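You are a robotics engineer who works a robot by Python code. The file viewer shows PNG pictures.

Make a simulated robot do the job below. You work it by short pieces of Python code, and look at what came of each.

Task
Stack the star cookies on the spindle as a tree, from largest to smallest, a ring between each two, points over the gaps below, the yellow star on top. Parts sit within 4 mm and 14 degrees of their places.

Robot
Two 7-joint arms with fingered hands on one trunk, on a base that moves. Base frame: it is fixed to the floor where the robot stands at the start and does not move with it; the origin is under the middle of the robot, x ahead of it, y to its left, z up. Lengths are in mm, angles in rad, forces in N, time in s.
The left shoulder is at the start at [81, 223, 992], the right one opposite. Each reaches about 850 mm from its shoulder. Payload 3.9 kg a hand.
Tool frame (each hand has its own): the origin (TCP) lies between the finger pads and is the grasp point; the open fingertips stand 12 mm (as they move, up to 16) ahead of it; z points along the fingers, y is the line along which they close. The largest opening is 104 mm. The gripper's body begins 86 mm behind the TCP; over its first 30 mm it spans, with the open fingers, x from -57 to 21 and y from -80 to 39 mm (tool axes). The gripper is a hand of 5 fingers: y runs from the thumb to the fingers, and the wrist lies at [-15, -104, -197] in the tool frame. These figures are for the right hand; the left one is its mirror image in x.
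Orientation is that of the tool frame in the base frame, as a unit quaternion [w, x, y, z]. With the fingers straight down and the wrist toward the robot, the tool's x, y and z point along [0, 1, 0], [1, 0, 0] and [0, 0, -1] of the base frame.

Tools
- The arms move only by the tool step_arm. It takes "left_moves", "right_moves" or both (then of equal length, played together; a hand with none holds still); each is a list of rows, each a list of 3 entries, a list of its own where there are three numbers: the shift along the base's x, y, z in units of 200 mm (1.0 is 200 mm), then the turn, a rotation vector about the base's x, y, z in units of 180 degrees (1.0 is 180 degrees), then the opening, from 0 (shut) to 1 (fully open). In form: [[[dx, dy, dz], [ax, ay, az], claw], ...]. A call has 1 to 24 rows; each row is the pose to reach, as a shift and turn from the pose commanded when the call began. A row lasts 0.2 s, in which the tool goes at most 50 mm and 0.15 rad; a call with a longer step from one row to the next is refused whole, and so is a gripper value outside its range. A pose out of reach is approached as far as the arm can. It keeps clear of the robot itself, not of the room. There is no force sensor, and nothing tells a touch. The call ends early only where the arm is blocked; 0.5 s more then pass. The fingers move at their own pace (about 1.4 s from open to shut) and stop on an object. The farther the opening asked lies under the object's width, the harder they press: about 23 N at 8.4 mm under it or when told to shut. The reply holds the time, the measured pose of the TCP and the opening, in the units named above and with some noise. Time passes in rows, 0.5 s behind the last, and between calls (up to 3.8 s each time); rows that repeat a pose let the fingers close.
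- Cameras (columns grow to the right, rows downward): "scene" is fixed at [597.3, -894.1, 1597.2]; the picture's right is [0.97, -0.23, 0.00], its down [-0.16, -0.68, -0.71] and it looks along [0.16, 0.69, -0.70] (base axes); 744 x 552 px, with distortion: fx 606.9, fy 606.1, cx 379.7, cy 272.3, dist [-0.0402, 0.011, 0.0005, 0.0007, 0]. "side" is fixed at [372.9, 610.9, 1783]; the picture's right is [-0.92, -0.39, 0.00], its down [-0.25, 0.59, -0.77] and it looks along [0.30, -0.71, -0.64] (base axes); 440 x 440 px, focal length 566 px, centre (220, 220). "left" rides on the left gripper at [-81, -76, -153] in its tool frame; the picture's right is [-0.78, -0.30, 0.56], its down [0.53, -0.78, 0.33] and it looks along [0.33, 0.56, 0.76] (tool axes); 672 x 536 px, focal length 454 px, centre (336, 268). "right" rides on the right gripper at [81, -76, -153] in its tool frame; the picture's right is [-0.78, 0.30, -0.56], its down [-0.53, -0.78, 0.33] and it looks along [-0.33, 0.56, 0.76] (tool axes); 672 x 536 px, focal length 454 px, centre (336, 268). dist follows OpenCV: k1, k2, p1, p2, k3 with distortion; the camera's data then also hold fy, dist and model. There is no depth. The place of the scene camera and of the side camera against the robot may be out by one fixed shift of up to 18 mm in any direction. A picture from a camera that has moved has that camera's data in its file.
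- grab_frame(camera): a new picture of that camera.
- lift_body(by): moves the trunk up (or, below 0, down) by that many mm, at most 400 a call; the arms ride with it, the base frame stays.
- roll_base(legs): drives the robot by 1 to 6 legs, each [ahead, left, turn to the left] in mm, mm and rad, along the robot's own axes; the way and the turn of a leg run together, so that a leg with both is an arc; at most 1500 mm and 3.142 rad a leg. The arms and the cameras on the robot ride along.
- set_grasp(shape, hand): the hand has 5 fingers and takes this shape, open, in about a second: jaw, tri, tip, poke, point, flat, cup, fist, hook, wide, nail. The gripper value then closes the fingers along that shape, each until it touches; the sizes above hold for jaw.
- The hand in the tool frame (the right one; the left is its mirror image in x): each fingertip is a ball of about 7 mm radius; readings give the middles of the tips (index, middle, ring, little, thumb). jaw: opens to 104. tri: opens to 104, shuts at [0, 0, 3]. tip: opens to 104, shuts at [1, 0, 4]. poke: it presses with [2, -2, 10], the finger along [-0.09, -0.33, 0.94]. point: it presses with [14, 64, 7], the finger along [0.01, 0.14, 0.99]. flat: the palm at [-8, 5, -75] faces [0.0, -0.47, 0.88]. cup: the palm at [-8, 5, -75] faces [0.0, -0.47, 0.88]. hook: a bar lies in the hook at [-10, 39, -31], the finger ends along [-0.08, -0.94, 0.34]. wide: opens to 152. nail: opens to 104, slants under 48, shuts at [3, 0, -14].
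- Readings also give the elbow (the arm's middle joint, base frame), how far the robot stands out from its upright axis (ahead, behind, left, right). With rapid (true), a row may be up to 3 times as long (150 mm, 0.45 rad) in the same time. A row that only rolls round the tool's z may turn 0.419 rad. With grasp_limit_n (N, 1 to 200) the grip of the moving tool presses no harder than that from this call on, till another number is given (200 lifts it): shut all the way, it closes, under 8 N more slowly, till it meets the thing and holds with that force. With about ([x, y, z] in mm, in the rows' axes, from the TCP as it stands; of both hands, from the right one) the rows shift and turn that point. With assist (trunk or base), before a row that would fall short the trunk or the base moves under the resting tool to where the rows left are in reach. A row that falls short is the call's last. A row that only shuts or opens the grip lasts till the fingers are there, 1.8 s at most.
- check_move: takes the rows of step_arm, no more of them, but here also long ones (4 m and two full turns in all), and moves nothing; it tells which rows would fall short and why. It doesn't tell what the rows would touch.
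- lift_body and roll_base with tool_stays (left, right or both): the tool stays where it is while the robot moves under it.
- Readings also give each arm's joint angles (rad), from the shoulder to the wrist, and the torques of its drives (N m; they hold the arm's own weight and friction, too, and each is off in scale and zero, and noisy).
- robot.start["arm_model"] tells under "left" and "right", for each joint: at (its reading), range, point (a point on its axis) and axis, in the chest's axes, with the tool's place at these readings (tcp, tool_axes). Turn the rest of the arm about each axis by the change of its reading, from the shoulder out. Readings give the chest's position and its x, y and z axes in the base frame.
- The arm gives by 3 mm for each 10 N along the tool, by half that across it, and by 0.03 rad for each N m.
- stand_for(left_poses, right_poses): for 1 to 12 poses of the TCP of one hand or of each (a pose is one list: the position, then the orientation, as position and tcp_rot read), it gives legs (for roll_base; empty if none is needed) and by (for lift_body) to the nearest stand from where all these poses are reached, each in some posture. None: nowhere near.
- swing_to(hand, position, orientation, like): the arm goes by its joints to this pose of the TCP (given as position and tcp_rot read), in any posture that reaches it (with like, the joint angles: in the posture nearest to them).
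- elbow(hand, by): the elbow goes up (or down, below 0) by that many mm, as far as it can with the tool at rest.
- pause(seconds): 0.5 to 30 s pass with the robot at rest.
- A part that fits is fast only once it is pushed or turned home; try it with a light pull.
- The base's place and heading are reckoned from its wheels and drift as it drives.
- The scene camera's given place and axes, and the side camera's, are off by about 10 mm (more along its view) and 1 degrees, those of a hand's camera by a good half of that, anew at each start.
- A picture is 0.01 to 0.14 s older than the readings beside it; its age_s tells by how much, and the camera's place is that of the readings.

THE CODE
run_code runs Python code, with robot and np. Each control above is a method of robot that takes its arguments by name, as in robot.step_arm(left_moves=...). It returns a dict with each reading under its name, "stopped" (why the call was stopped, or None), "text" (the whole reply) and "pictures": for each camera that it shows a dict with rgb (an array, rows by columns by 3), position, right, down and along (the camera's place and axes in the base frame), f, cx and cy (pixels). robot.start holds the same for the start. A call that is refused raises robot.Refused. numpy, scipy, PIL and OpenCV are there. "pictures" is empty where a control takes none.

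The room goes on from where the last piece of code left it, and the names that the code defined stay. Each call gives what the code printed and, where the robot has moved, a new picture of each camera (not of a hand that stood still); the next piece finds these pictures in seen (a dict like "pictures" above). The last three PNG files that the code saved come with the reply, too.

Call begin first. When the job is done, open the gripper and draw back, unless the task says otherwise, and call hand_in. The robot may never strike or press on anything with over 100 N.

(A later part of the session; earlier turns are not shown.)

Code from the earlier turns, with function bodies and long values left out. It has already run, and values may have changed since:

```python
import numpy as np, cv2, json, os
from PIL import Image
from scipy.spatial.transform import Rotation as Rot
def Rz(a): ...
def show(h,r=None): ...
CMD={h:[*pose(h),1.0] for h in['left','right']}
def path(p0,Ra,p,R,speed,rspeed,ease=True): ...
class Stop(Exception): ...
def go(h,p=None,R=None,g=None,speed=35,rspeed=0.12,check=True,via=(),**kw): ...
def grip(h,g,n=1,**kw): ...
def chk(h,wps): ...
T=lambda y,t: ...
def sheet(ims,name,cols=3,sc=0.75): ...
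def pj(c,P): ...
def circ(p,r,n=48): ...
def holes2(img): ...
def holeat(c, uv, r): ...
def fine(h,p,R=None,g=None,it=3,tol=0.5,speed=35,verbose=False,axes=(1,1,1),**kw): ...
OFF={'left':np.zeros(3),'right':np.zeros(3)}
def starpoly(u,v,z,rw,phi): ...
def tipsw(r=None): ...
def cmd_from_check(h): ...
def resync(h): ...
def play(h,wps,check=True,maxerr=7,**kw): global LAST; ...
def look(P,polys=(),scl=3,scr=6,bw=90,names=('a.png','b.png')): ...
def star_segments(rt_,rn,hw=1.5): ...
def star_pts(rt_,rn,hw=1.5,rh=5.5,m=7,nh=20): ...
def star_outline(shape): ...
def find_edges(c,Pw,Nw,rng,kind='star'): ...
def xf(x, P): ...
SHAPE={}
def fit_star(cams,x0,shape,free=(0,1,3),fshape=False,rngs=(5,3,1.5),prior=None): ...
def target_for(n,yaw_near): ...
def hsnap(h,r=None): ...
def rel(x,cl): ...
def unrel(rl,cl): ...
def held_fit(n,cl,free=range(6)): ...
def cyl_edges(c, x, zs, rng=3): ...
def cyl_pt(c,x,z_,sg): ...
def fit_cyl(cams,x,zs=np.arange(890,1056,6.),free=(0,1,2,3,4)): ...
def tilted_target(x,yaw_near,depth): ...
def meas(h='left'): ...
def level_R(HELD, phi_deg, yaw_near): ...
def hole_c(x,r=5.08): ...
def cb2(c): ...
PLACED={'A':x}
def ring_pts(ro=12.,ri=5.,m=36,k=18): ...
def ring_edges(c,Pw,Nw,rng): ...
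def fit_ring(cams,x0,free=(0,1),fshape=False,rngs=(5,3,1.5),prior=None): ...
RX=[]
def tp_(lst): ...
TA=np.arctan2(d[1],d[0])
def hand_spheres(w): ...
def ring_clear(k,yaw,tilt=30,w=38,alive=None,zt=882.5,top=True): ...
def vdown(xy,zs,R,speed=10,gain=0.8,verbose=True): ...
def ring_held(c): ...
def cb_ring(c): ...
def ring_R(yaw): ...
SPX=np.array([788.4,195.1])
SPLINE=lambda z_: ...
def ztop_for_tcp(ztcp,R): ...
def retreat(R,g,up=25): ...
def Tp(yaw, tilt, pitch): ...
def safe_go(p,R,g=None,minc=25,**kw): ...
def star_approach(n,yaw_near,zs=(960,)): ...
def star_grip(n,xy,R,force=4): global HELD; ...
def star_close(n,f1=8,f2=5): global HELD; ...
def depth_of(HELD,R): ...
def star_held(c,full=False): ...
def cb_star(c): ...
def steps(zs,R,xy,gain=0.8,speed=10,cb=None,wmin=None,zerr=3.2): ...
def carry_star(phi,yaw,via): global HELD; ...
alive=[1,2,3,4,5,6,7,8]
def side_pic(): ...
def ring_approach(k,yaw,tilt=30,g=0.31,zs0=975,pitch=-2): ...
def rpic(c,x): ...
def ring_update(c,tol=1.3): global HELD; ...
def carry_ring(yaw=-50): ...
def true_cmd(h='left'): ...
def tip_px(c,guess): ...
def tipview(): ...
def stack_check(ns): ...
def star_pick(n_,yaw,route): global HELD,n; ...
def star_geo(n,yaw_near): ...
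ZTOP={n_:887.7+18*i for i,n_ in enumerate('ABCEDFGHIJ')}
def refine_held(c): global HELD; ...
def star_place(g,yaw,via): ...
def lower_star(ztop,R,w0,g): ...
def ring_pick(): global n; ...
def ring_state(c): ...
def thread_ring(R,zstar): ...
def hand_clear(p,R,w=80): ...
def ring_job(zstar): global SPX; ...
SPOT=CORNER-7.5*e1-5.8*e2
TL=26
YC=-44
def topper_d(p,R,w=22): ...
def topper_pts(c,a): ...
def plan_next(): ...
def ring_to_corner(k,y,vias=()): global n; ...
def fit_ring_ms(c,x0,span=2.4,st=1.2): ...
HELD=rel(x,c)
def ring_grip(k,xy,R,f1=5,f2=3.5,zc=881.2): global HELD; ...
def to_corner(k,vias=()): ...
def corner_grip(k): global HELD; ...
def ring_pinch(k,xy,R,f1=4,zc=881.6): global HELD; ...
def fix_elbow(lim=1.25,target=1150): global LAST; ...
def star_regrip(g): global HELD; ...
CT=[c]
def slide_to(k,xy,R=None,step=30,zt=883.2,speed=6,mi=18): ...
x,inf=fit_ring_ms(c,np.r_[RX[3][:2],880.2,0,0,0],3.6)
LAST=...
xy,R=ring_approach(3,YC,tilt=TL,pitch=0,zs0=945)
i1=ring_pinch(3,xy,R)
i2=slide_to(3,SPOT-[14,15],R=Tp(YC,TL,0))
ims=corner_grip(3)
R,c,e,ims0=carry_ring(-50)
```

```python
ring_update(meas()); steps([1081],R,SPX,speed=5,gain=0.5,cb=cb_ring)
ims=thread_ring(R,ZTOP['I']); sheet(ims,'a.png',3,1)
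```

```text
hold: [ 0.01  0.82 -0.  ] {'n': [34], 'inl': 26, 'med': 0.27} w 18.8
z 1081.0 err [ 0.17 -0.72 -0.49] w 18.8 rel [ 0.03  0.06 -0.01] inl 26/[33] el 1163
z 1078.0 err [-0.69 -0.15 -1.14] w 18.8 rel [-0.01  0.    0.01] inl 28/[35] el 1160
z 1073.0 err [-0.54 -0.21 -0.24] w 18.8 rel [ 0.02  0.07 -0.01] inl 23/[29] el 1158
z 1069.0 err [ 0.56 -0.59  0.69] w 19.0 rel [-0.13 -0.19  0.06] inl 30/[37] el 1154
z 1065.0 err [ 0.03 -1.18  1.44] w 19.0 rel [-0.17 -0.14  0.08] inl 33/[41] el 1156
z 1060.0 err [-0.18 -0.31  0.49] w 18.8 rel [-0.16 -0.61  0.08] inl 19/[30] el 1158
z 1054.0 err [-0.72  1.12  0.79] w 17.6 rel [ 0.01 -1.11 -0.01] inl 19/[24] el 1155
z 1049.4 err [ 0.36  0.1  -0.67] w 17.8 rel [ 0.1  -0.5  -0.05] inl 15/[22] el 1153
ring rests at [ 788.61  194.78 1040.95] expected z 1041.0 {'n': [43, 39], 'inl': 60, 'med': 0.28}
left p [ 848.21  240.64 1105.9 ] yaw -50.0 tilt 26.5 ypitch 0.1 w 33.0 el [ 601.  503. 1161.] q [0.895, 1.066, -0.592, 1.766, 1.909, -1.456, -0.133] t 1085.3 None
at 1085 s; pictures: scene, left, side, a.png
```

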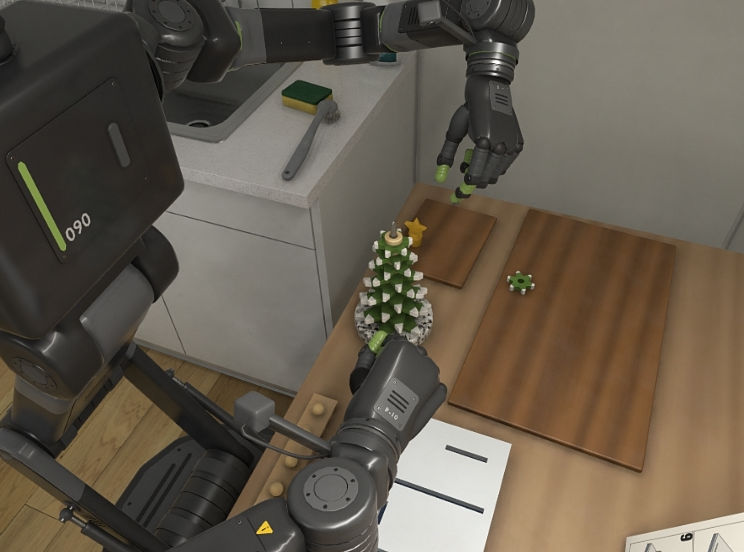

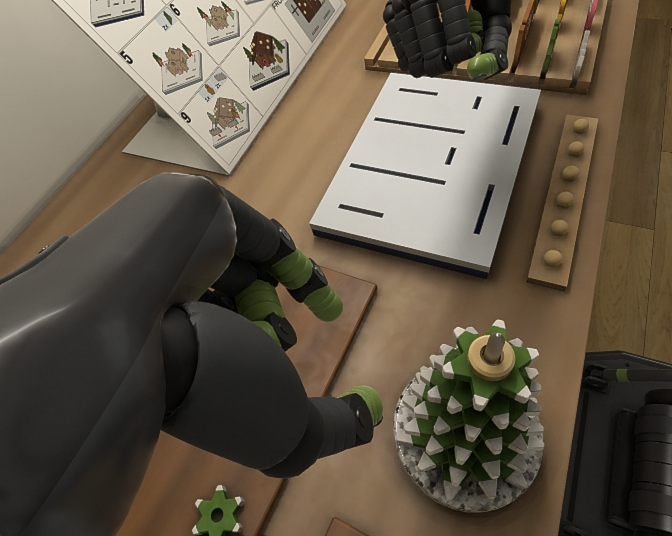

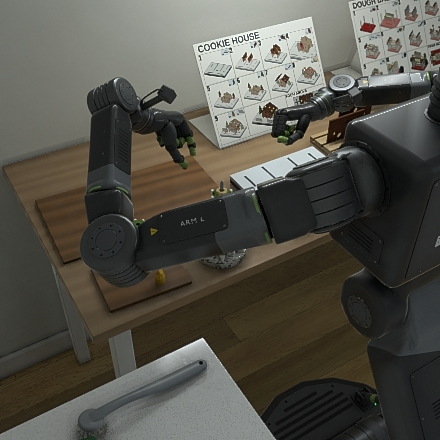

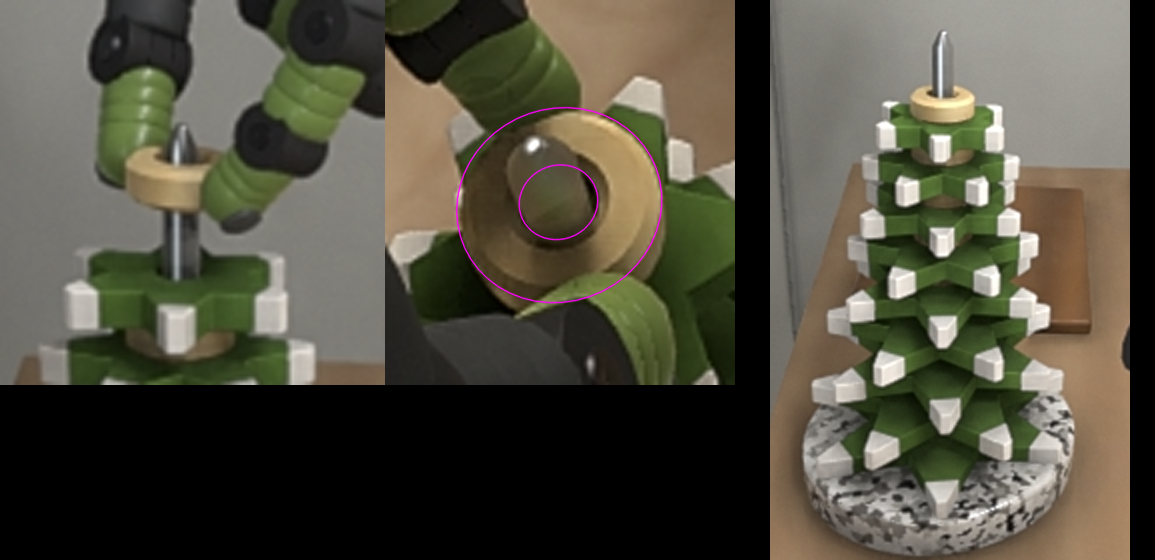

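```python
R,g=star_pick('J',-35,[((930,300,1070),-40)])
```

```text
at [ 931.  301. 1071.] hand-sp 86 arm-sp [318, 302] el [ 631.  484. 1153.] q [ 0.96  0.96 -0.64  1.35  1.85 -1.48 -0.28] w 39.8
at [960. 330. 986.] hand-sp 141 arm-sp [303, 289] el [ 637.  469. 1127.] q [ 0.87  0.88 -0.64  1.13  1.79 -1.38 -0.46] w 39.8
at [960. 332. 949.] hand-sp 152 arm-sp [300, 283] el [ 635.  465. 1116.] q [ 0.84  0.87 -0.68  1.08  1.81 -1.33 -0.52] w 39.8
 z 925 err [-1.02  1.88 -0.64]
J at [958.02 327.96] [ 0.11 -1.61] -0.04908586673441616 {'n': [62], 'inl': 56, 'med': 0.17}
 z 906 err [ 0.4  -1.88  0.37]
 z 896 err [-1.07 -0.68  0.77]
([287, 271], array([ 638.,  450., 1097.]), array([ 937.,  483., 1060.]))
J off centre [-2.07  0.37] {'n': [89], 'inl': 69, 'med': 0.26}
before: z 882.6 [ 0.31 -0.16] [0.69 0.63 4.93] {'n': [101], 'inl': 86, 'med': 0.23} [283, 268]
closed w 25.3 (2rn 24.7) depth 4.7 [-0.06  0.62  5.44] {'n': [78], 'inl': 67, 'med': 0.26}
lifted w 27.4 rel [ 0.52  0.62 -0.31] phi -4.8 free dz 0.1 tilt [0.84 0.79] inl 61/64
at 1098 s; pictures: scene, left, side, a.png
```

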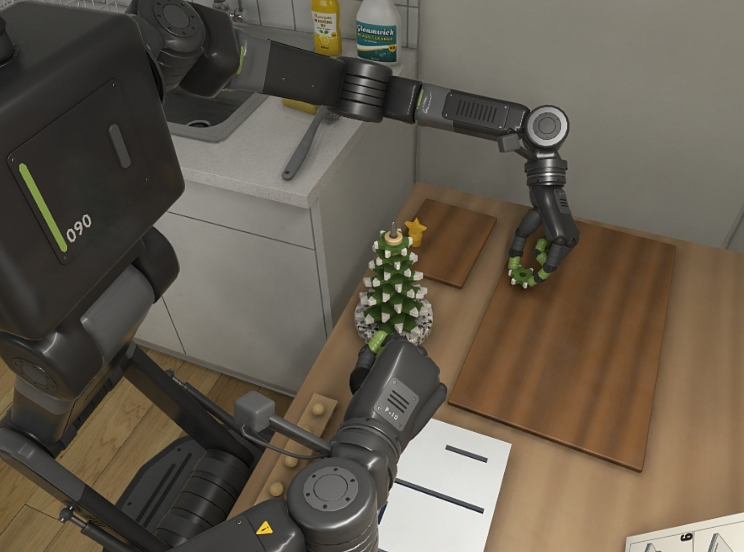

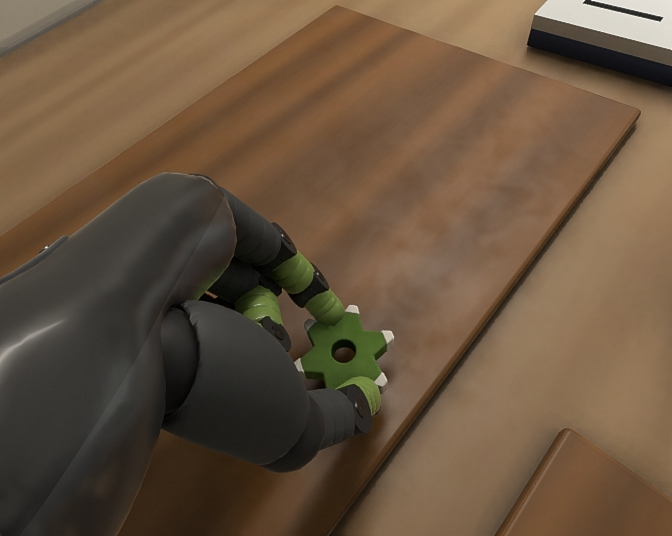

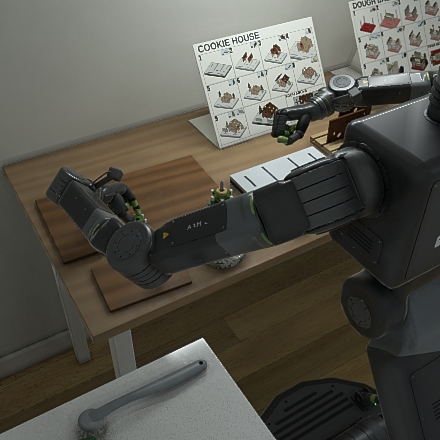

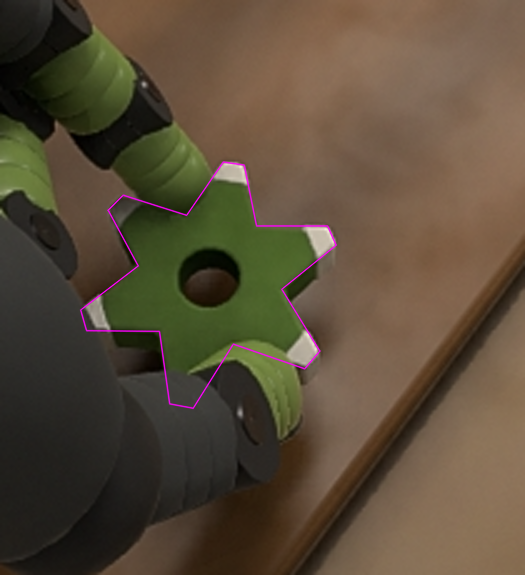

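```python
sheet(star_place(g,-30,[((958,328,935),None),((930,285,975),T(-32,30))]),'b.png',2,1)
```

```text
held [0.03 0.79 4.23] dz 1.0 {'n': [79], 'inl': 60, 'med': 0.28}
left p [ 787.67  196.63 1108.2 ] yaw -30.1 tilt 30.0 ypitch -0.3 w 27.4 el [ 533.  537. 1200.] q [0.737, 1.325, -0.564, 2.21, 1.803, -1.066, 0.405] t 1103.2 None
over: err [ 1.44  1.12 -1.05] rel [ 0.08  0.31 -0.05] phi 0.2 free dz -2.2 tilt [2.28 3.23] inl 45/52
z 1091.0 err [-2.06 -0.09 -0.43] w 27.4 rel [-0.01  0.    0.  ] phi 0.2 free dz -2.3 tilt [2.13 4.02] inl 46/53 el 1197
z 1081.0 err [-1.   -0.05 -1.62] w 27.4 rel [-0.02 -0.01  0.01] phi 0.3 free dz -2.3 tilt [2.1  3.15] inl 42/50 el 1196
z 1072.0 err [-0.08 -0.67  1.77] w 27.4 rel [ 0.   -0.13 -0.  ] phi 0.5 free dz -2.4 tilt [2.07 3.61] inl 49/50 el 1194
z 1066.0 err [-0.87 -0.09 -0.26] w 27.4 rel [-0.01 -0.13  0.  ] phi 0.6 free dz -2.3 tilt [2.16 3.27] inl 50/56 el 1194
z 1059.0 err [ 0.25 -0.7  -0.66] w 27.4 rel [ 0.03 -0.21 -0.02] phi 0.6 free dz -2.6 tilt [1.68 4.23] inl 47/51 el 1193
z 1050.7 err [ 0.52 -0.43 -0.1 ] w 27.4  el 1194
before release phi 0.6 [ 0.03 -0.21 -0.01] {'n': [64], 'inl': 47, 'med': 0.32}
placed J [ 788.32  194.84 1048.61] [0.32 2.34 0.21] {'n': [74, 99], 'inl': 148, 'med': 0.32}
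  right cam [ 788.5   194.84 1049.35] [-0.28 -0.67 -0.09] {'n': [76], 'inl': 63, 'med': 0.32}
left p [ 826.47  261.57 1121.7 ] yaw -30.1 tilt 30.1 ypitch -0.3 w 40.2 el [ 531.  536. 1201.] q [0.744, 1.335, -0.51, 1.963, 1.948, -1.189, 0.157] t 1114.0 None
at 1114 s; pictures: scene, left, side, b.png
```

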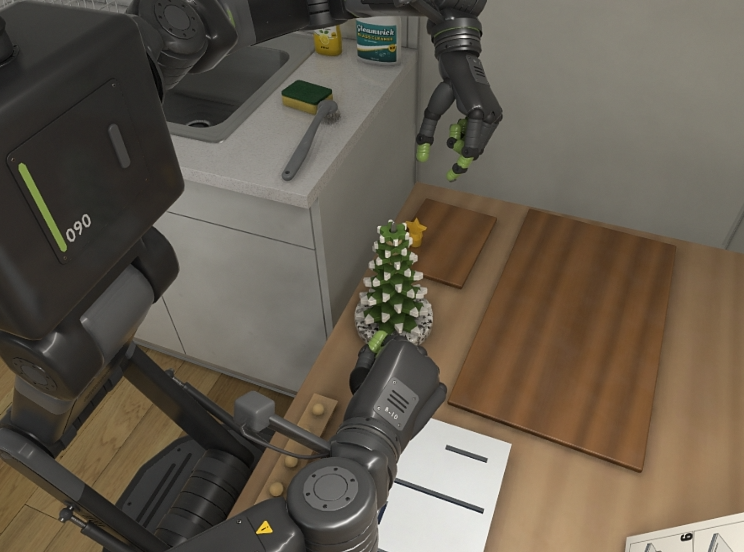

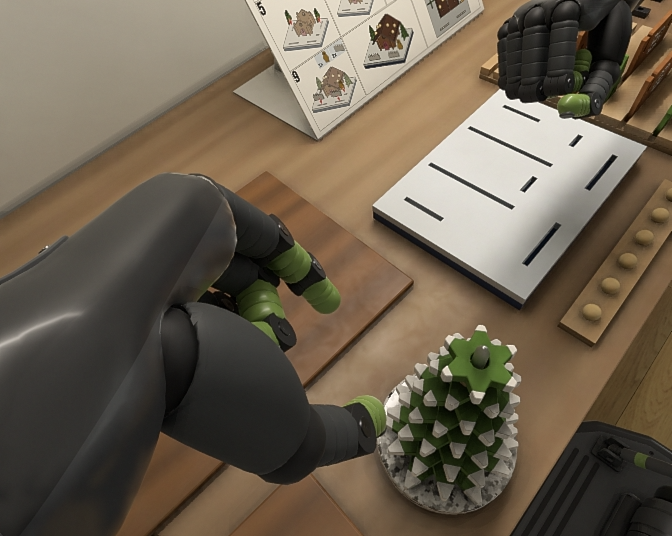

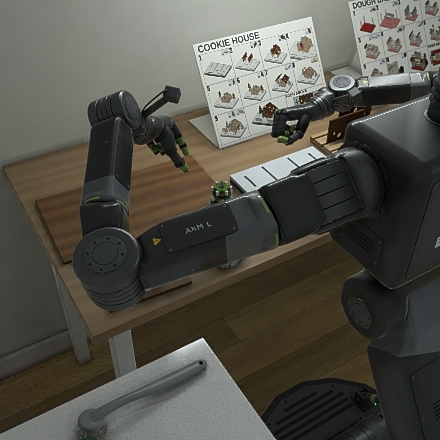

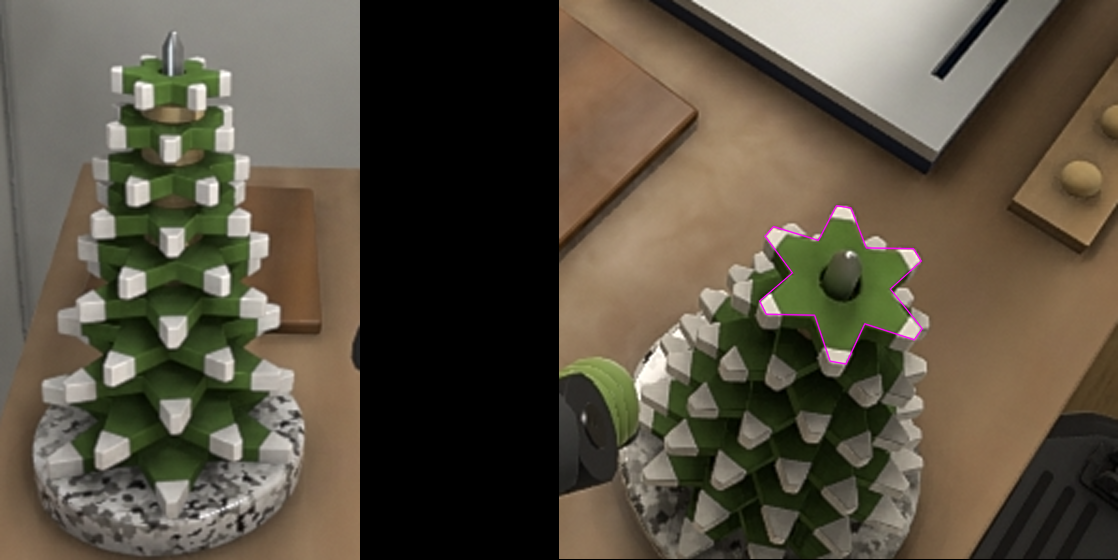

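```python
TC=np.array([766.3,367.3])
def plate_pts(c,a):
    e=np.array([np.cos(a),np.sin(a),0]);nn=np.array([-e[1],e[0],0]);c=np.r_[c[:2],0]
    V=[(0,926.7),(5,913),(19.5,912.5),(8.3,903.5),(12,890),(0,897)]; V=V+[(-s,z_) for s,z_ in V[::-1]]
    P=[]
    for (s0,z0),(s1,z1) in zip(V[:-1],V[1:]):
        for t in np.linspace(0,1,6):
            for w_ in(-3.2,3.2): P.append(c+e*(s0+(s1-s0)*t)+nn*w_+[0,0,z0+(z1-z0)*t])
    return np.array(P)
def plate_d(p,R,w):
    S=hand_spheres(w); C=S[:,:3]@R.T+p; D=np.linalg.norm(C[:,None]-plate_pts(TC,TA)[None],axis=2)-S[:,3:4]
    return D.min(),np.unravel_index(D.argmin(),D.shape)[0]
for t in (30,38,45):
    for y in (-95,-85,-75,-65):
        R=Tp(y,t,0); p=np.r_[TC,880.5]-R@[0,0,3.7]
        print(t,y,'closed %.1f (%d)'%plate_d(p,R,22),'open down',[round(plate_d(p+[0,0,dz],R,36)[0],1) for dz in(0,10,20,30,40)],'lowest other %.0f'%((hand_spheres(22)[13:,:3]@R.T+p)[:,2]-hand_spheres(22)[13:,3]).min(), 'tree %.0f'%hand_clear(p,R,36))
for y in (-95,-85,-75):
    R=Tp(y,35,0); print(y,chk('left',[((840,330,1060),T(-60,30)),(np.r_[TC,980],R),(np.r_[TC,884],R)])[:160])
```

```text
30 -95 closed -0.3 (14) open down [np.float64(-0.3), np.float64(-2.1), np.float64(5.8), np.float64(13.9), np.float64(13.4)] lowest other 895 tree 71
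30 -85 closed 0.4 (14) open down [np.float64(0.4), np.float64(-1.3), np.float64(6.2), np.float64(13.0), np.float64(13.1)] lowest other 895 tree 73
30 -75 closed -0.3 (14) open down [np.float64(-0.3), np.float64(-2.1), np.float64(5.8), np.float64(11.9), np.float64(12.7)] lowest other 895 tree 76
30 -65 closed 0.6 (14) open down [np.float64(0.6), np.float64(-1.1), np.float64(6.3), np.float64(10.1), np.float64(11.8)] lowest other 895 tree 79
38 -95 closed 4.7 (14) open down [np.float64(4.7), np.float64(0.1), np.float64(4.4), np.float64(12.8), np.float64(13.4)] lowest other 888 tree 70
38 -85 closed 5.2 (14) open down [np.float64(5.2), np.float64(0.8), np.float64(4.9), np.float64(13.1), np.float64(13.1)] lowest other 888 tree 73
38 -75 closed 4.7 (14) open down [np.float64(4.7), np.float64(0.1), np.float64(4.4), np.float64(11.9), np.float64(12.7)] lowest other 888 tree 76
38 -65 closed 5.5 (14) open down [np.float64(5.5), np.float64(1.3), np.float64(5.2), np.float64(10.2), np.float64(11.9)] lowest other 888 tree 79
45 -95 closed 9.0 (14) open down [np.float64(9.0), np.float64(3.2), np.float64(4.1), np.float64(10.9), np.float64(13.4)] lowest other 880 tree 69
45 -85 closed 9.3 (14) open down [np.float64(9.3), np.float64(3.6), np.float64(4.5), np.float64(11.2), np.float64(13.1)] lowest other 880 tree 73
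45 -75 closed 9.0 (14) open down [np.float64(9.0), np.float64(3.2), np.float64(4.1), np.float64(10.9), np.float64(12.7)] lowest other 880 tree 76
45 -65 closed 7.3 (0) open down [np.float64(9.8), np.float64(4.2), np.float64(5.1), np.float64(10.2), np.float64(11.9)] lowest other 880 tree 80
-95 every row is in reach
left fingertips at the last pose, as now bent (base frame): [[822.0, -144.0, 881.0], [871.0, -144.0, 918.0], [886.0, -153.0, 916.0], [897.
-85 every row is in reach
left fingertips at the last pose, as now bent (base frame): [[826.0, -147.0, 881.0], [874.0, -138.0, 918.0], [891.0, -144.0, 916.0], [902.
-75 every row is in reach
left fingertips at the last pose, as now bent (base frame): [[830.0, -150.0, 881.0], [875.0, -133.0, 918.0], [893.0, -135.0, 916.0], [905.
at 1114 s; pictures: scene, side
```

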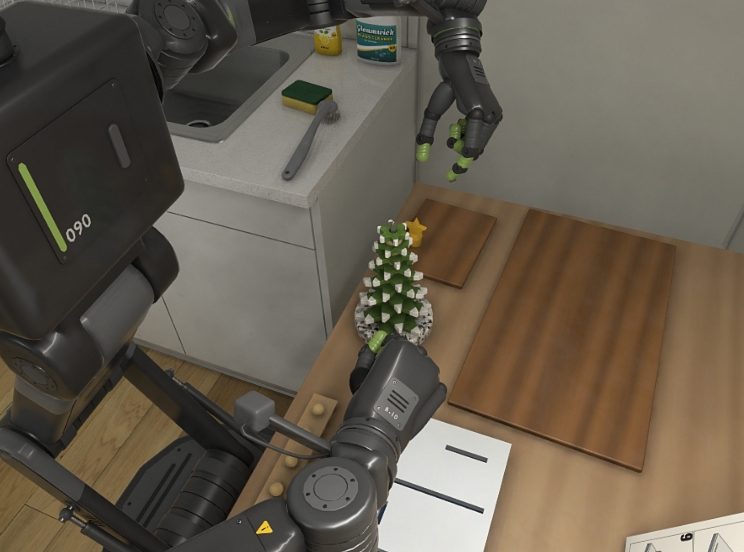

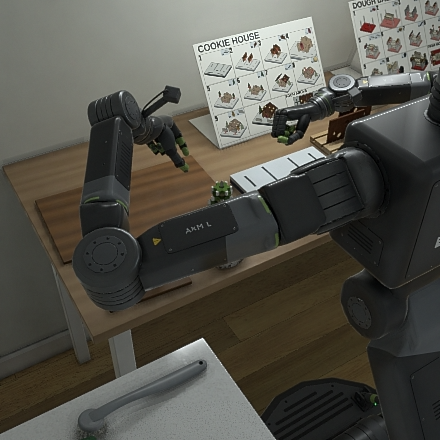

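```python
ims=[]
for c in CT:
    u,v=pj(c,np.r_[TC,898])[0]; print(round(u),round(v),end='; ')
    if 40<u<640 and 40<v<500:
        x0,y0=int(u-70),int(v-70); im=np.zeros((140,140,3),np.uint8); sub=c['rgb'][max(y0,0):y0+140,max(x0,0):x0+140]; im[:sub.shape[0],:sub.shape[1]]=sub
        ims.append(cv2.resize(np.clip(im*1.4,0,255).astype(np.uint8),None,fx=4,fy=4,interpolation=cv2.INTER_CUBIC))
sheet(ims[:6],'a.png',3,2); print(len(ims))
safe_go((880,330,1060),T(-55,35),0.35); fix_elbow(1.2,1140)
RT=Tp(-80,44,0)
safe_go((830,375,980),RT,0.35); safe_go((825,385,915),RT,0.35); c=meas(); CT.append(c); print(plate_d(*c['tcp'],36))
```

```text
439 369; 347 455; 312 450; 288 451; 312 503; 358 547; 451 587; 537 510; 4
at [ 881.  329. 1062.] hand-sp 87 arm-sp [319, 314] el [ 627.  486. 1148.] q [ 0.93  0.96 -0.62  1.24  1.97 -1.72 -0.52] w 37.6
at [829. 378. 980.] hand-sp 93 arm-sp [298, 294] el [ 658.  464. 1154.] q [ 1.05  0.88 -1.03  0.87  2.05 -2.01 -1.06] w 37.6
at [826. 384. 916.] hand-sp 86 arm-sp [275, 273] el [ 669.  442. 1130.] q [ 0.99  0.79 -1.05  0.67  1.96 -1.98 -1.25] w 37.6
(np.float64(35.41845838915571), np.int64(7))
at 1118 s; pictures: scene, left, side
```

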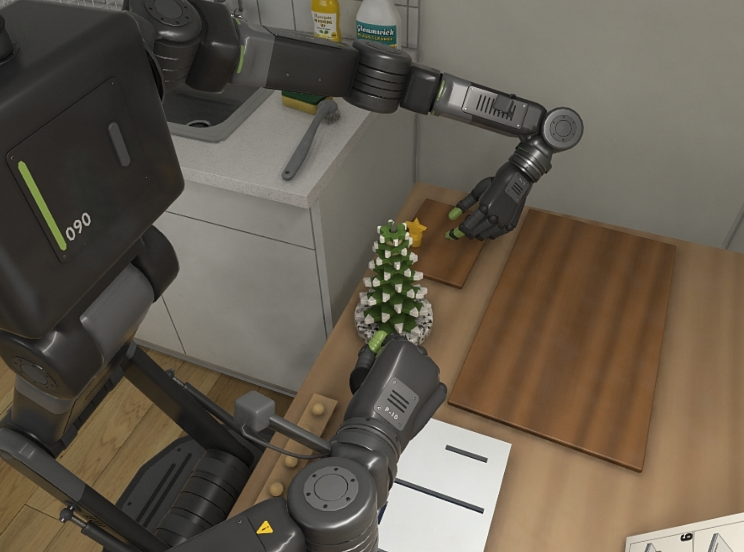

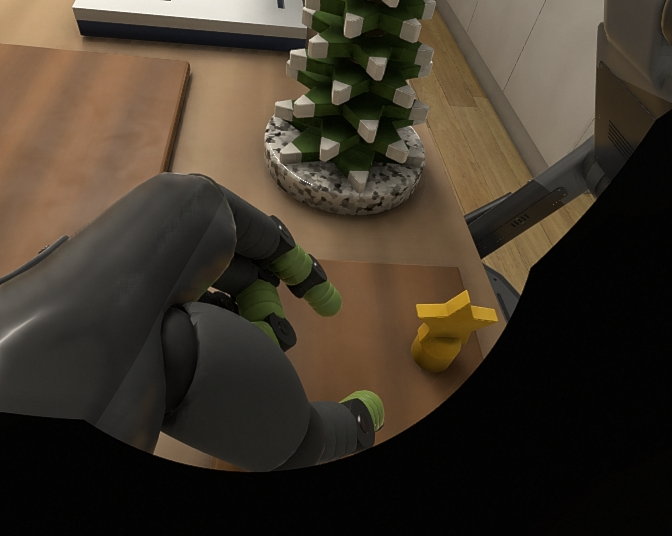

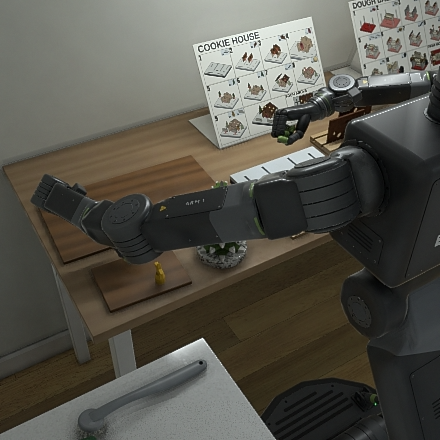

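```python
print(LAST['left_joint torques'] if 'left_joint torques' in LAST else [k for k in LAST if 'left' in k])
RT=Tp(-64,42,0); side=np.array([np.cos(np.radians(26)),np.sin(np.radians(26)),0])
safe_go(np.r_[TC+45*side[:2],915],RT,0.35); c=meas(); CT.append(c); print(plate_d(*c['tcp'],36))
for t in (42,):
    for y in (-70,-64,-58,-52):
        R=Tp(y,t,0); p=np.r_[TC,881.5]-R@[0,0,3.7]; sd=np.array([np.cos(np.radians(y+90)),np.sin(np.radians(y+90)),0])
        print(t,y,'closed %.1f (%d)'%plate_d(p,R,22),'open side-in',[round(plate_d(p+sd*d+[0,0,d*0.3],R,36)[0],1) for d in(0,5,10,15,20,30,40)])
```

```text
[12.92, 6.67, 4.52, 2.42, 0.69, -0.62, -0.02]
at [807. 387. 915.] hand-sp 86 arm-sp [329, 328] el [ 602.  493. 1131.] q [ 0.79  1.01 -0.92  0.99  2.12 -1.72 -1.02] w 37.6
(np.float64(23.88561754533597), np.int64(7))
42 -70 closed 6.7 (14) open side-in [np.float64(6.7), np.float64(9.7), np.float64(10.9), np.float64(11.3), np.float64(13.0), np.float64(19.5), np.float64(26.4)]
42 -64 closed 6.5 (0) open side-in [np.float64(7.4), np.float64(10.4), np.float64(10.0), np.float64(10.7), np.float64(12.7), np.float64(19.6), np.float64(26.7)]
42 -58 closed 5.4 (0) open side-in [np.float64(8.4), np.float64(10.0), np.float64(9.3), np.float64(10.3), np.float64(12.7), np.float64(19.9), np.float64(26.4)]
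42 -52 closed 4.4 (0) open side-in [np.float64(9.4), np.float64(9.2), np.float64(8.9), np.float64(10.2), np.float64(12.8), np.float64(19.8), np.float64(26.4)]
at 1120 s; pictures: scene, left, side
```

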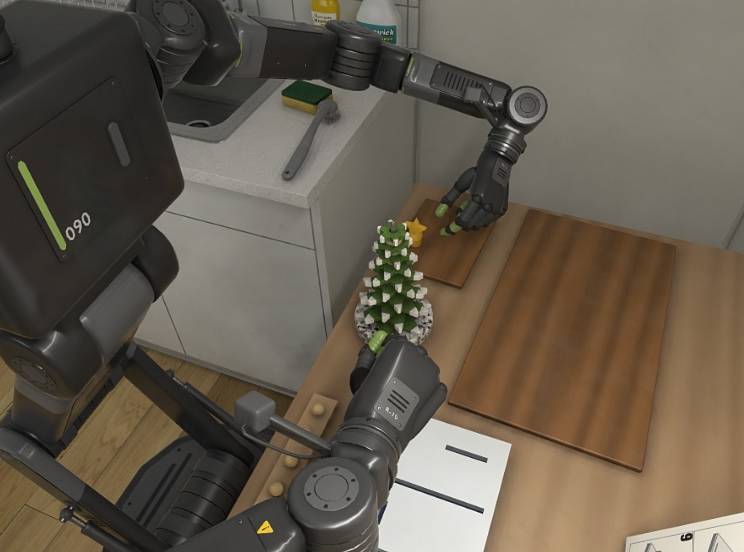

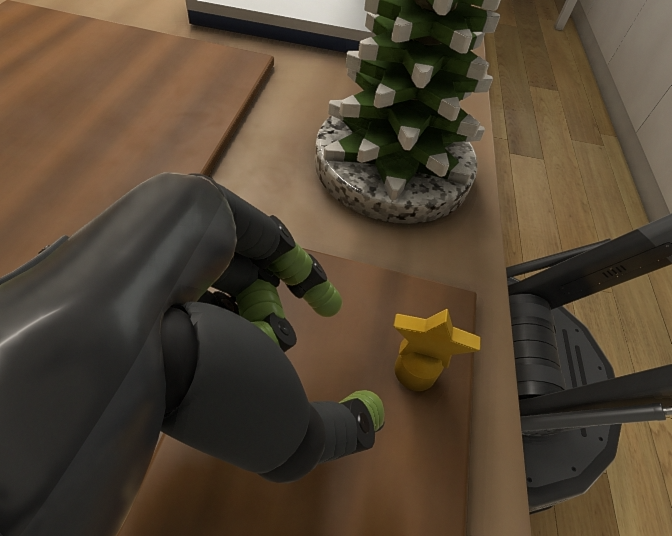

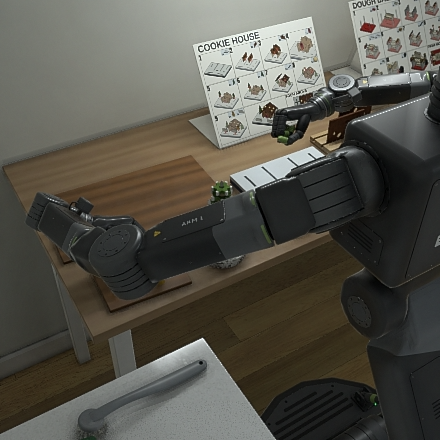

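```python
from scipy.optimize import least_squares
def ymask(c):
    if 'ym' not in c:
        I=cv2.GaussianBlur(c['rgb'].astype(np.float32),(0,0),0.6); r_,g_,b_=I[...,0]+1,I[...,1],I[...,2]
        y=np.clip(((g_-b_)/r_-0.36)/0.2,0,1)*(g_/r_<0.93)*(r_>45)
        occ=((g_/r_>0.93)|((r_-b_)<0.22*r_))
        c['ym']=y; c['occ']=cv2.dilate(occ.astype(np.uint8),np.ones((3,3),np.uint8))>0
    return c['ym']
def top_polys(sh):
    Ro,ri,th,zc,rs,hs=sh
    V=[((Ro if i%2==0 else ri)*np.sin(i*np.pi/5),zc+(Ro if i%2==0 else ri)*np.cos(i*np.pi/5)) for i in range(10)]
    P=[]
    for i in range(10):
        a,b=V[i],V[(i+1)%10]; P.append(np.array([[s,t,z_] for s,z_ in(a,b,(0,zc)) for t in(-th/2,th/2)]))
    P.append(np.vstack([circ((0,0,z_),r_,28) for z_,r_ in((0,rs-0.6),(0.6,rs),(hs-0.6,rs),(hs,rs-0.6))]))
    return P
def top_render(c,x,sh,box,ss=4):
    x0,y0,x1,y1=box; M=np.zeros(((y1-y0)*ss,(x1-x0)*ss),np.uint8)
    for P in top_polys(sh):
        q=(pj(c,xf(x,P)[0])-[x0-0.5,y0-0.5])*ss-0.5
        cv2.fillConvexPoly(M,cv2.convexHull(np.round(q*16).astype(np.int32)),255,cv2.LINE_8,4)
    M=cv2.erode(M,np.ones((2,2),np.uint8)) if False else M
    return cv2.resize(M,(x1-x0,y1-y0),interpolation=cv2.INTER_AREA).astype(np.float32)/255
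def top_box(c,x,r_=62):
    u,v=pj(c,xf(x,np.array([[0,0,32.]]))[0])[0]; return (max(int(u-r_),0),max(int(v-r_),0),min(int(u+r_),c['rgb'].shape[1]),min(int(v+r_),c['rgb'].shape[0]))
def top_res(c,x,sh,box,sig):
    x0,y0,x1,y1=box; Y=ymask(c)[y0:y1,x0:x1]; ok=~c['occ'][y0:y1,x0:x1]
    return cv2.GaussianBlur((top_render(c,x,sh,box)-Y)*ok,(0,0),sig).ravel()
def top_draw(c,x,sh,box=None,k=4):
    box=box or top_box(c,x); x0,y0,x1,y1=box; M=cv2.resize(top_render(c,x,sh,box),None,fx=k,fy=k,interpolation=cv2.INTER_LINEAR)>0.5
    im=cv2.resize(np.clip(c['rgb'][y0:y1,x0:x1]*1.3,0,255).astype(np.uint8),None,fx=k,fy=k,interpolation=cv2.INTER_CUBIC)
    cv2.drawContours(im,cv2.findContours(M.astype(np.uint8),cv2.RETR_LIST,cv2.CHAIN_APPROX_NONE)[0],-1,(255,0,255),1); return im
def gn(f,p,h,it=8,lam=1e-3):
    p=np.array(p,float); h=np.array(h,float)
    for i in range(it):
        r0=f(p); J=np.array([(f(p+np.eye(len(p))[j]*h[j])-f(p-np.eye(len(p))[j]*h[j]))/2 for j in range(len(p))]).T
        d=-np.linalg.solve(J.T@J+lam*np.eye(len(p)),J.T@r0); p=p+np.clip(d,-6,6)*h
    return p,float((f(p)**2).sum())
views=[CT[0],CT[-1],CT[4]]
xT=np.r_[TC,870,TA,0,0]; boxes=[top_box(c,xT) for c in views]
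def f(p,sig): 
    return np.concatenate([top_res(c,np.r_[p[7+2*i:9+2*i],870,p[6],0,0],p[:6],b,sig) for i,(c,b) in enumerate(zip(views,boxes))])
p=np.r_[20.5,9,6,36,11,18,TA,list(TC)*len(views)]; h=np.r_[[0.3]*6,0.015,[0.3]*2*len(views)]
for sig in (3,1.2): p,cost=gn(lambda p:f(p,sig),p,h,5); print(np.round(p,2),np.degrees(p[6]),cost)
TSH=p[:6]; sheet([top_draw(c,np.r_[p[7+2*i:9+2*i],870,p[6],0,0],TSH,b) for i,(c,b) in enumerate(zip(views,boxes))],'a.png',3,1)
```

```text
[ 20.    10.04   6.5   34.41  10.62  17.96  -0.11 765.66 366.43 765.67 366.7  765.44 365.82] -6.334269901751755 66.9764633178711
[ 20.08  10.03   6.68  34.47  10.64  17.87  -0.11 765.64 366.49 765.68 366.73 765.33 365.69] -6.374921090989046 145.56472778320312
at 1120 s; pictures: a.png
```

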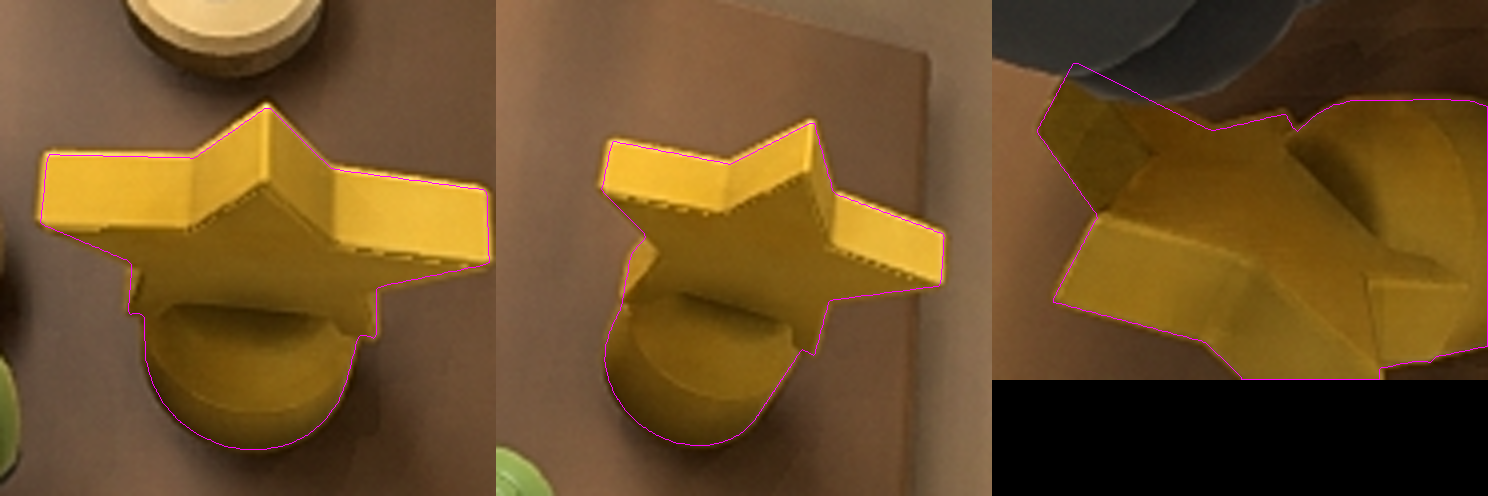

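```python
TC=np.array([765.7,366.6]); TA=p[6]; xT=np.r_[TC,870,TA,0,0]
def top_fit(c,x0,free=(0,1,3),sigs=(2.5,1.2)):
    x0=np.array(x0,float); box=top_box(c,x0,70); H=np.array([.3,.3,.3,.015,.015,.015])[list(free)]
    def mk(q): x=x0.copy(); x[list(free)]=q; return x
    q=x0[list(free)]
    for sig in sigs: q,cost=gn(lambda q:top_res(c,mk(q),TSH,box,sig),q,H,4)
    return mk(q),round(cost,1)
GT=np.array([0,-0.8,3.7]); OFF['left']=np.zeros(3)
def top_target(d): return np.r_[xT[:2],881.3]-RT@GT+side*d+[0,0,0.3*d]
for d in (36,22,12,5,0):
    pt=top_target(d); go('left',pt+OFF['left'],RT,speed=10 if d>30 else 5); c=meas(); e=pt-c['tcp'][0]; OFF['left']=np.clip(OFF['left']+0.6*e,-4,4)
    x,cost=top_fit(c,xT); print(d,'err',e,'topper',x[:2],np.degrees(x[3]).round(1),cost,'j6',LAST['left_joint angles'][5])
    if np.linalg.norm(x[:2]-xT[:2])>2: raise Stop('topper moved')
    xT[:2]=(x[:2]+xT[:2])/2
print(rel(np.r_[x[:2],881.3,x[3:]],c)[0]); Image.fromarray(top_draw(c,x,TSH,(270,260,430,440))).save('a.png')
```

```text
36 err [-1.49 -1.13 -1.01] topper [765.5 366.2] -6.5 24.4 j6 -1.679
22 err [-0.12  0.91  1.16] topper [766.13 365.96] -6.4 34.4 j6 -1.628
12 err [0.72 0.13 0.4 ] topper [765.67 366.44] -6.0 56.5 j6 -1.6
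5 err [ 0.3   0.32 -0.63] topper [765.59 365.67] -6.6 301.8 j6 -1.578
0 err [-1.03  0.62  1.25] topper [766.35 365.91] -6.8 178.3 j6 -1.562
[-0.91 -1.44  2.83]
at 1126 s; pictures: scene, left, side, a.png
```

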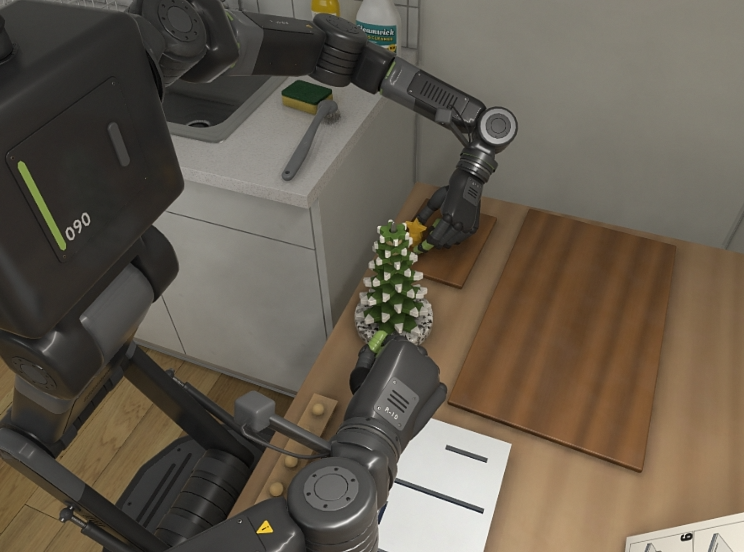

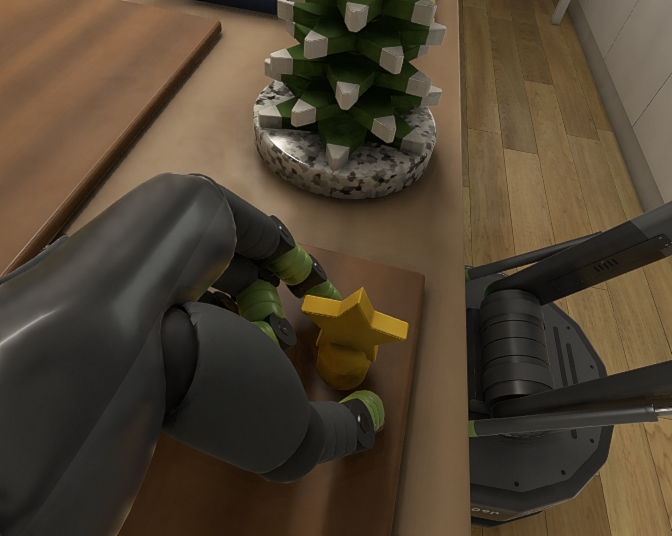

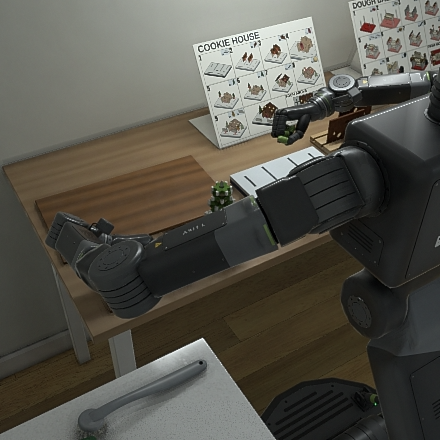

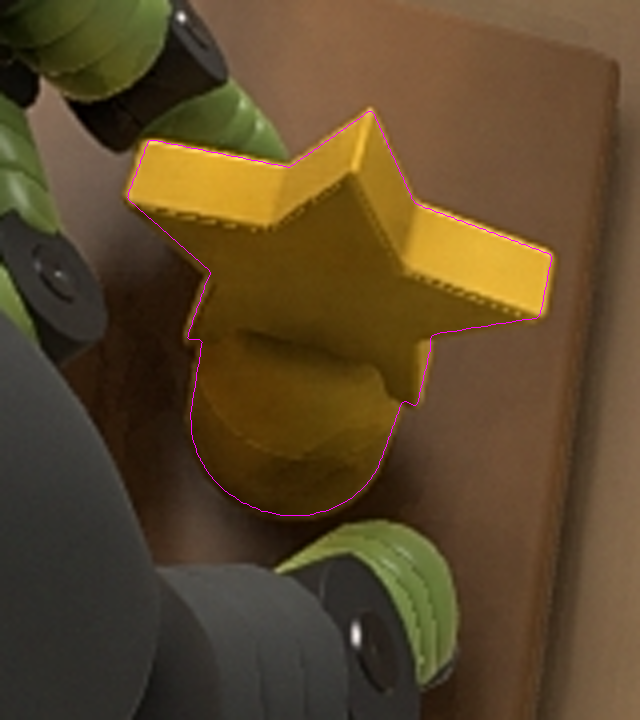

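```python
go('left',CMD['left'][0]+[0,0,0.5],speed=3)
for i in range(3):
    grip('left',0.0,2,grasp_limit_n=5)
    if LAST['left_width']<25: break
c=meas(); x,cost=top_fit(c,xT); x6,cost6=top_fit(c,x,free=(0,1,3,4,5),sigs=(1.2,)); print('closed w',LAST['left_width'],x[:2],np.degrees(x[3]),cost,'free',x6[:2],np.degrees(x6[3:]),cost6,'tcp z',c['tcp'][0][2]); HELD=rel(x,c); print(HELD[0],LAST['left_fingertips'][0],LAST['left_fingertips'][4])
i1=top_draw(c,x,TSH,(270,260,430,440),3)
go('left',CMD['left'][0]+[0,0,15],speed=5)
c=meas(); x,cost=top_fit(c,unrel(HELD,c)); x6,cost6=top_fit(c,x,free=(0,1,3,4,5),sigs=(1.2,)); print('lifted w',LAST['left_width'],rel(x,c)[0]-HELD[0],cost,'free',rel(x6,c)[0]-HELD[0],np.degrees(x6[3:]),cost6)
sheet([i1,top_draw(c,x,TSH,(270,260,430,440),3)],'a.png',2,1)
```

```text
closed w 18.5 [767.45 365.23] -7.95167187968162 177.8 free [767.33 364.46] [-8.02 -1.15  0.29] 171.3 tcp z 882.857747260922
[ 6.71  0.5  11.26] [-0.6, 16.6, 4.0] [-0.1, -16.2, 3.6]
lifted w 18.6 [-0.01  0.14  0.01] 285.7 free [-0.29  0.8   0.26] [-7.98 -1.18  0.18] 281.2
at 1130 s; pictures: scene, left, side, a.png
```

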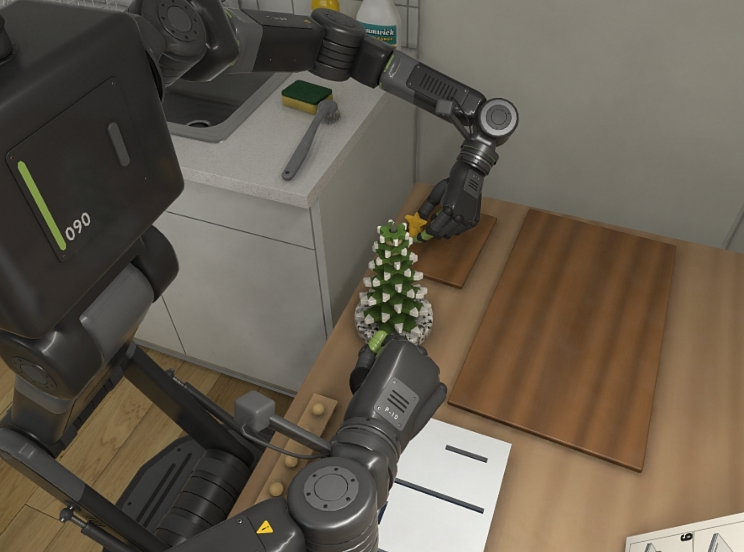

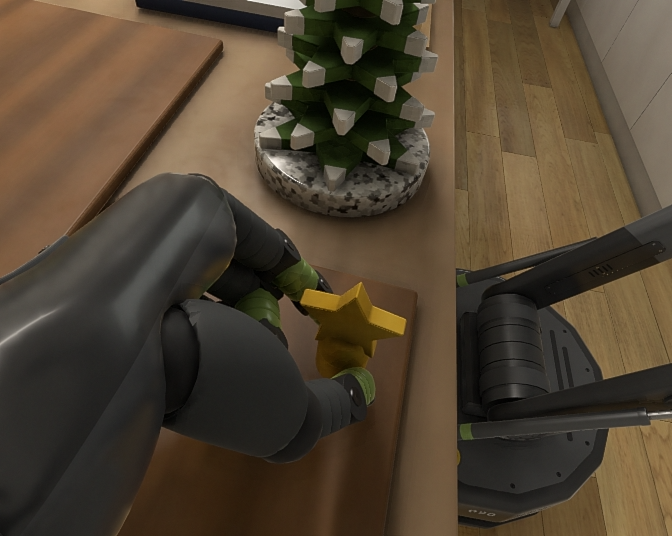

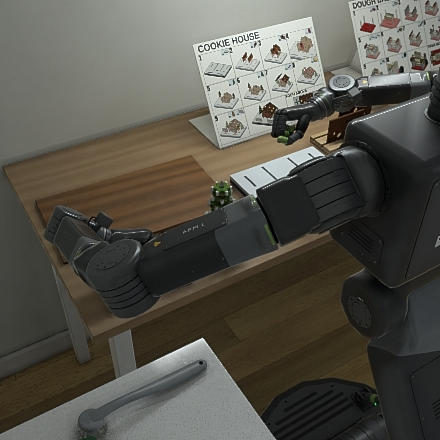

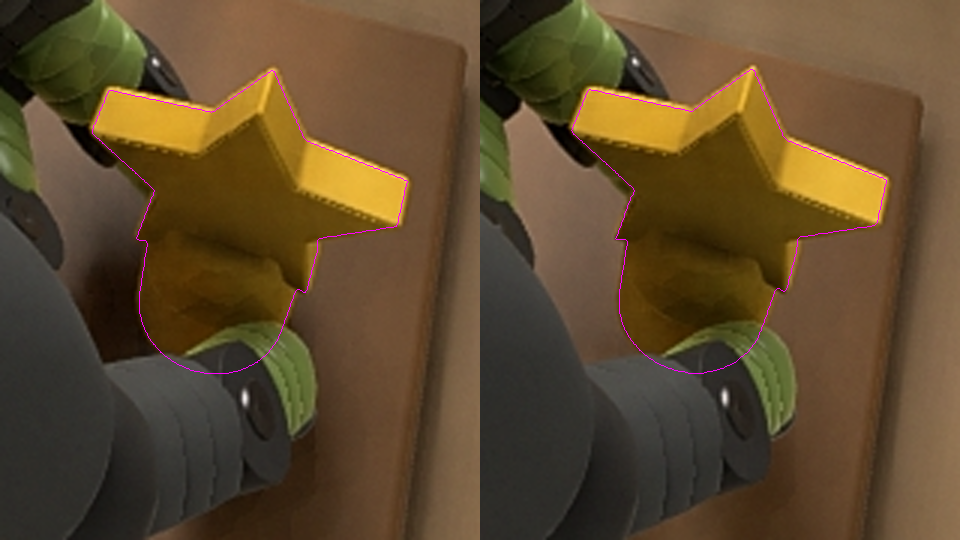

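```python
def cb_top(c):
    x,cost=top_fit(c,unrel(HELD,c),sigs=(1.5,)); return f"rel {rel(x,c)[0]-HELD[0]} cost {cost}"
RP=ring_R(-56); OFF['left']=np.zeros(3); p0=CMD['left'][0]
print(min(hand_clear(a,b,20) for a,b in path(np.array([820,320,960.]),RP,np.array([835,265,1110.]),RP,15,0.1)))
go('left',(820,320,960),RP,via=[(np.r_[p0[:2],925],None)],speed=20,rspeed=0.06); c=meas(); print(cb_top(c),LAST['left_width']); show('left')
go('left',(835,265,1110),RP,speed=25); c=meas(); CJ=[c]; print(cb_top(c),LAST['left_width']); show('left')
if LAST['left_width']<14: raise Stop('lost')
xJ,_,inf=fit_star([c],np.r_[SPX,1049.7,PLACED['J'][3],0,0],SHAPE['J']); print('J seen at',xJ[:2],np.degrees(xJ[3]),inf)
go('left',(812,222,1108),RP,speed=15); c=meas(); CJ.append(c); print(cb_top(c),LAST['left_width']); show('left')
xJ,_,inf=fit_star([c],np.r_[SPX,1049.7,PLACED['J'][3],0,0],SHAPE['J']); print('J seen at',xJ[:2],np.degrees(xJ[3]),inf)
cr_=hsnap('right'); Image.fromarray(cv2.resize(cr_['rgb'][60:260,150:350],None,fx=4,fy=4,interpolation=cv2.INTER_CUBIC)).save('a.png')
```

```text
58.390258400306394
rel [ 0.04  0.14 -0.04] cost 220.8 18.6
left p [822.05 319.03 960.4 ] yaw -56.2 tilt 42.1 ypitch -0.2 w 18.6 el [ 585.  508. 1147.] q [0.791, 1.105, -0.918, 1.332, 2.211, -1.48, -0.705] t 1132.2 None
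rel [ 0.03  0.1  -0.03] cost 210.6 18.6
left p [ 835.27  266.06 1108.8 ] yaw -56.2 tilt 42.1 ypitch -0.2 w 18.6 el [ 606.  505. 1181.] q [1.056, 1.096, -0.859, 1.524, 2.236, -1.559, -0.3] t 1134.5 None
J seen at [787.49 195.88] 0.039765492109693 {'n': [94], 'inl': 84, 'med': 0.28}
rel [-0.04  0.12  0.04] cost 141.0 18.6
left p [ 814.89  222.97 1108.  ] yaw -56.2 tilt 42.1 ypitch -0.2 w 18.6 el [ 603.  507. 1182.] q [1.016, 1.11, -0.853, 1.705, 2.224, -1.438, -0.194] t 1136.1 None
J seen at [789.05 196.3 ] 0.49793021620139494 {'n': [66], 'inl': 54, 'med': 0.33}
at 1136 s; pictures: scene, left, side, a.png
```

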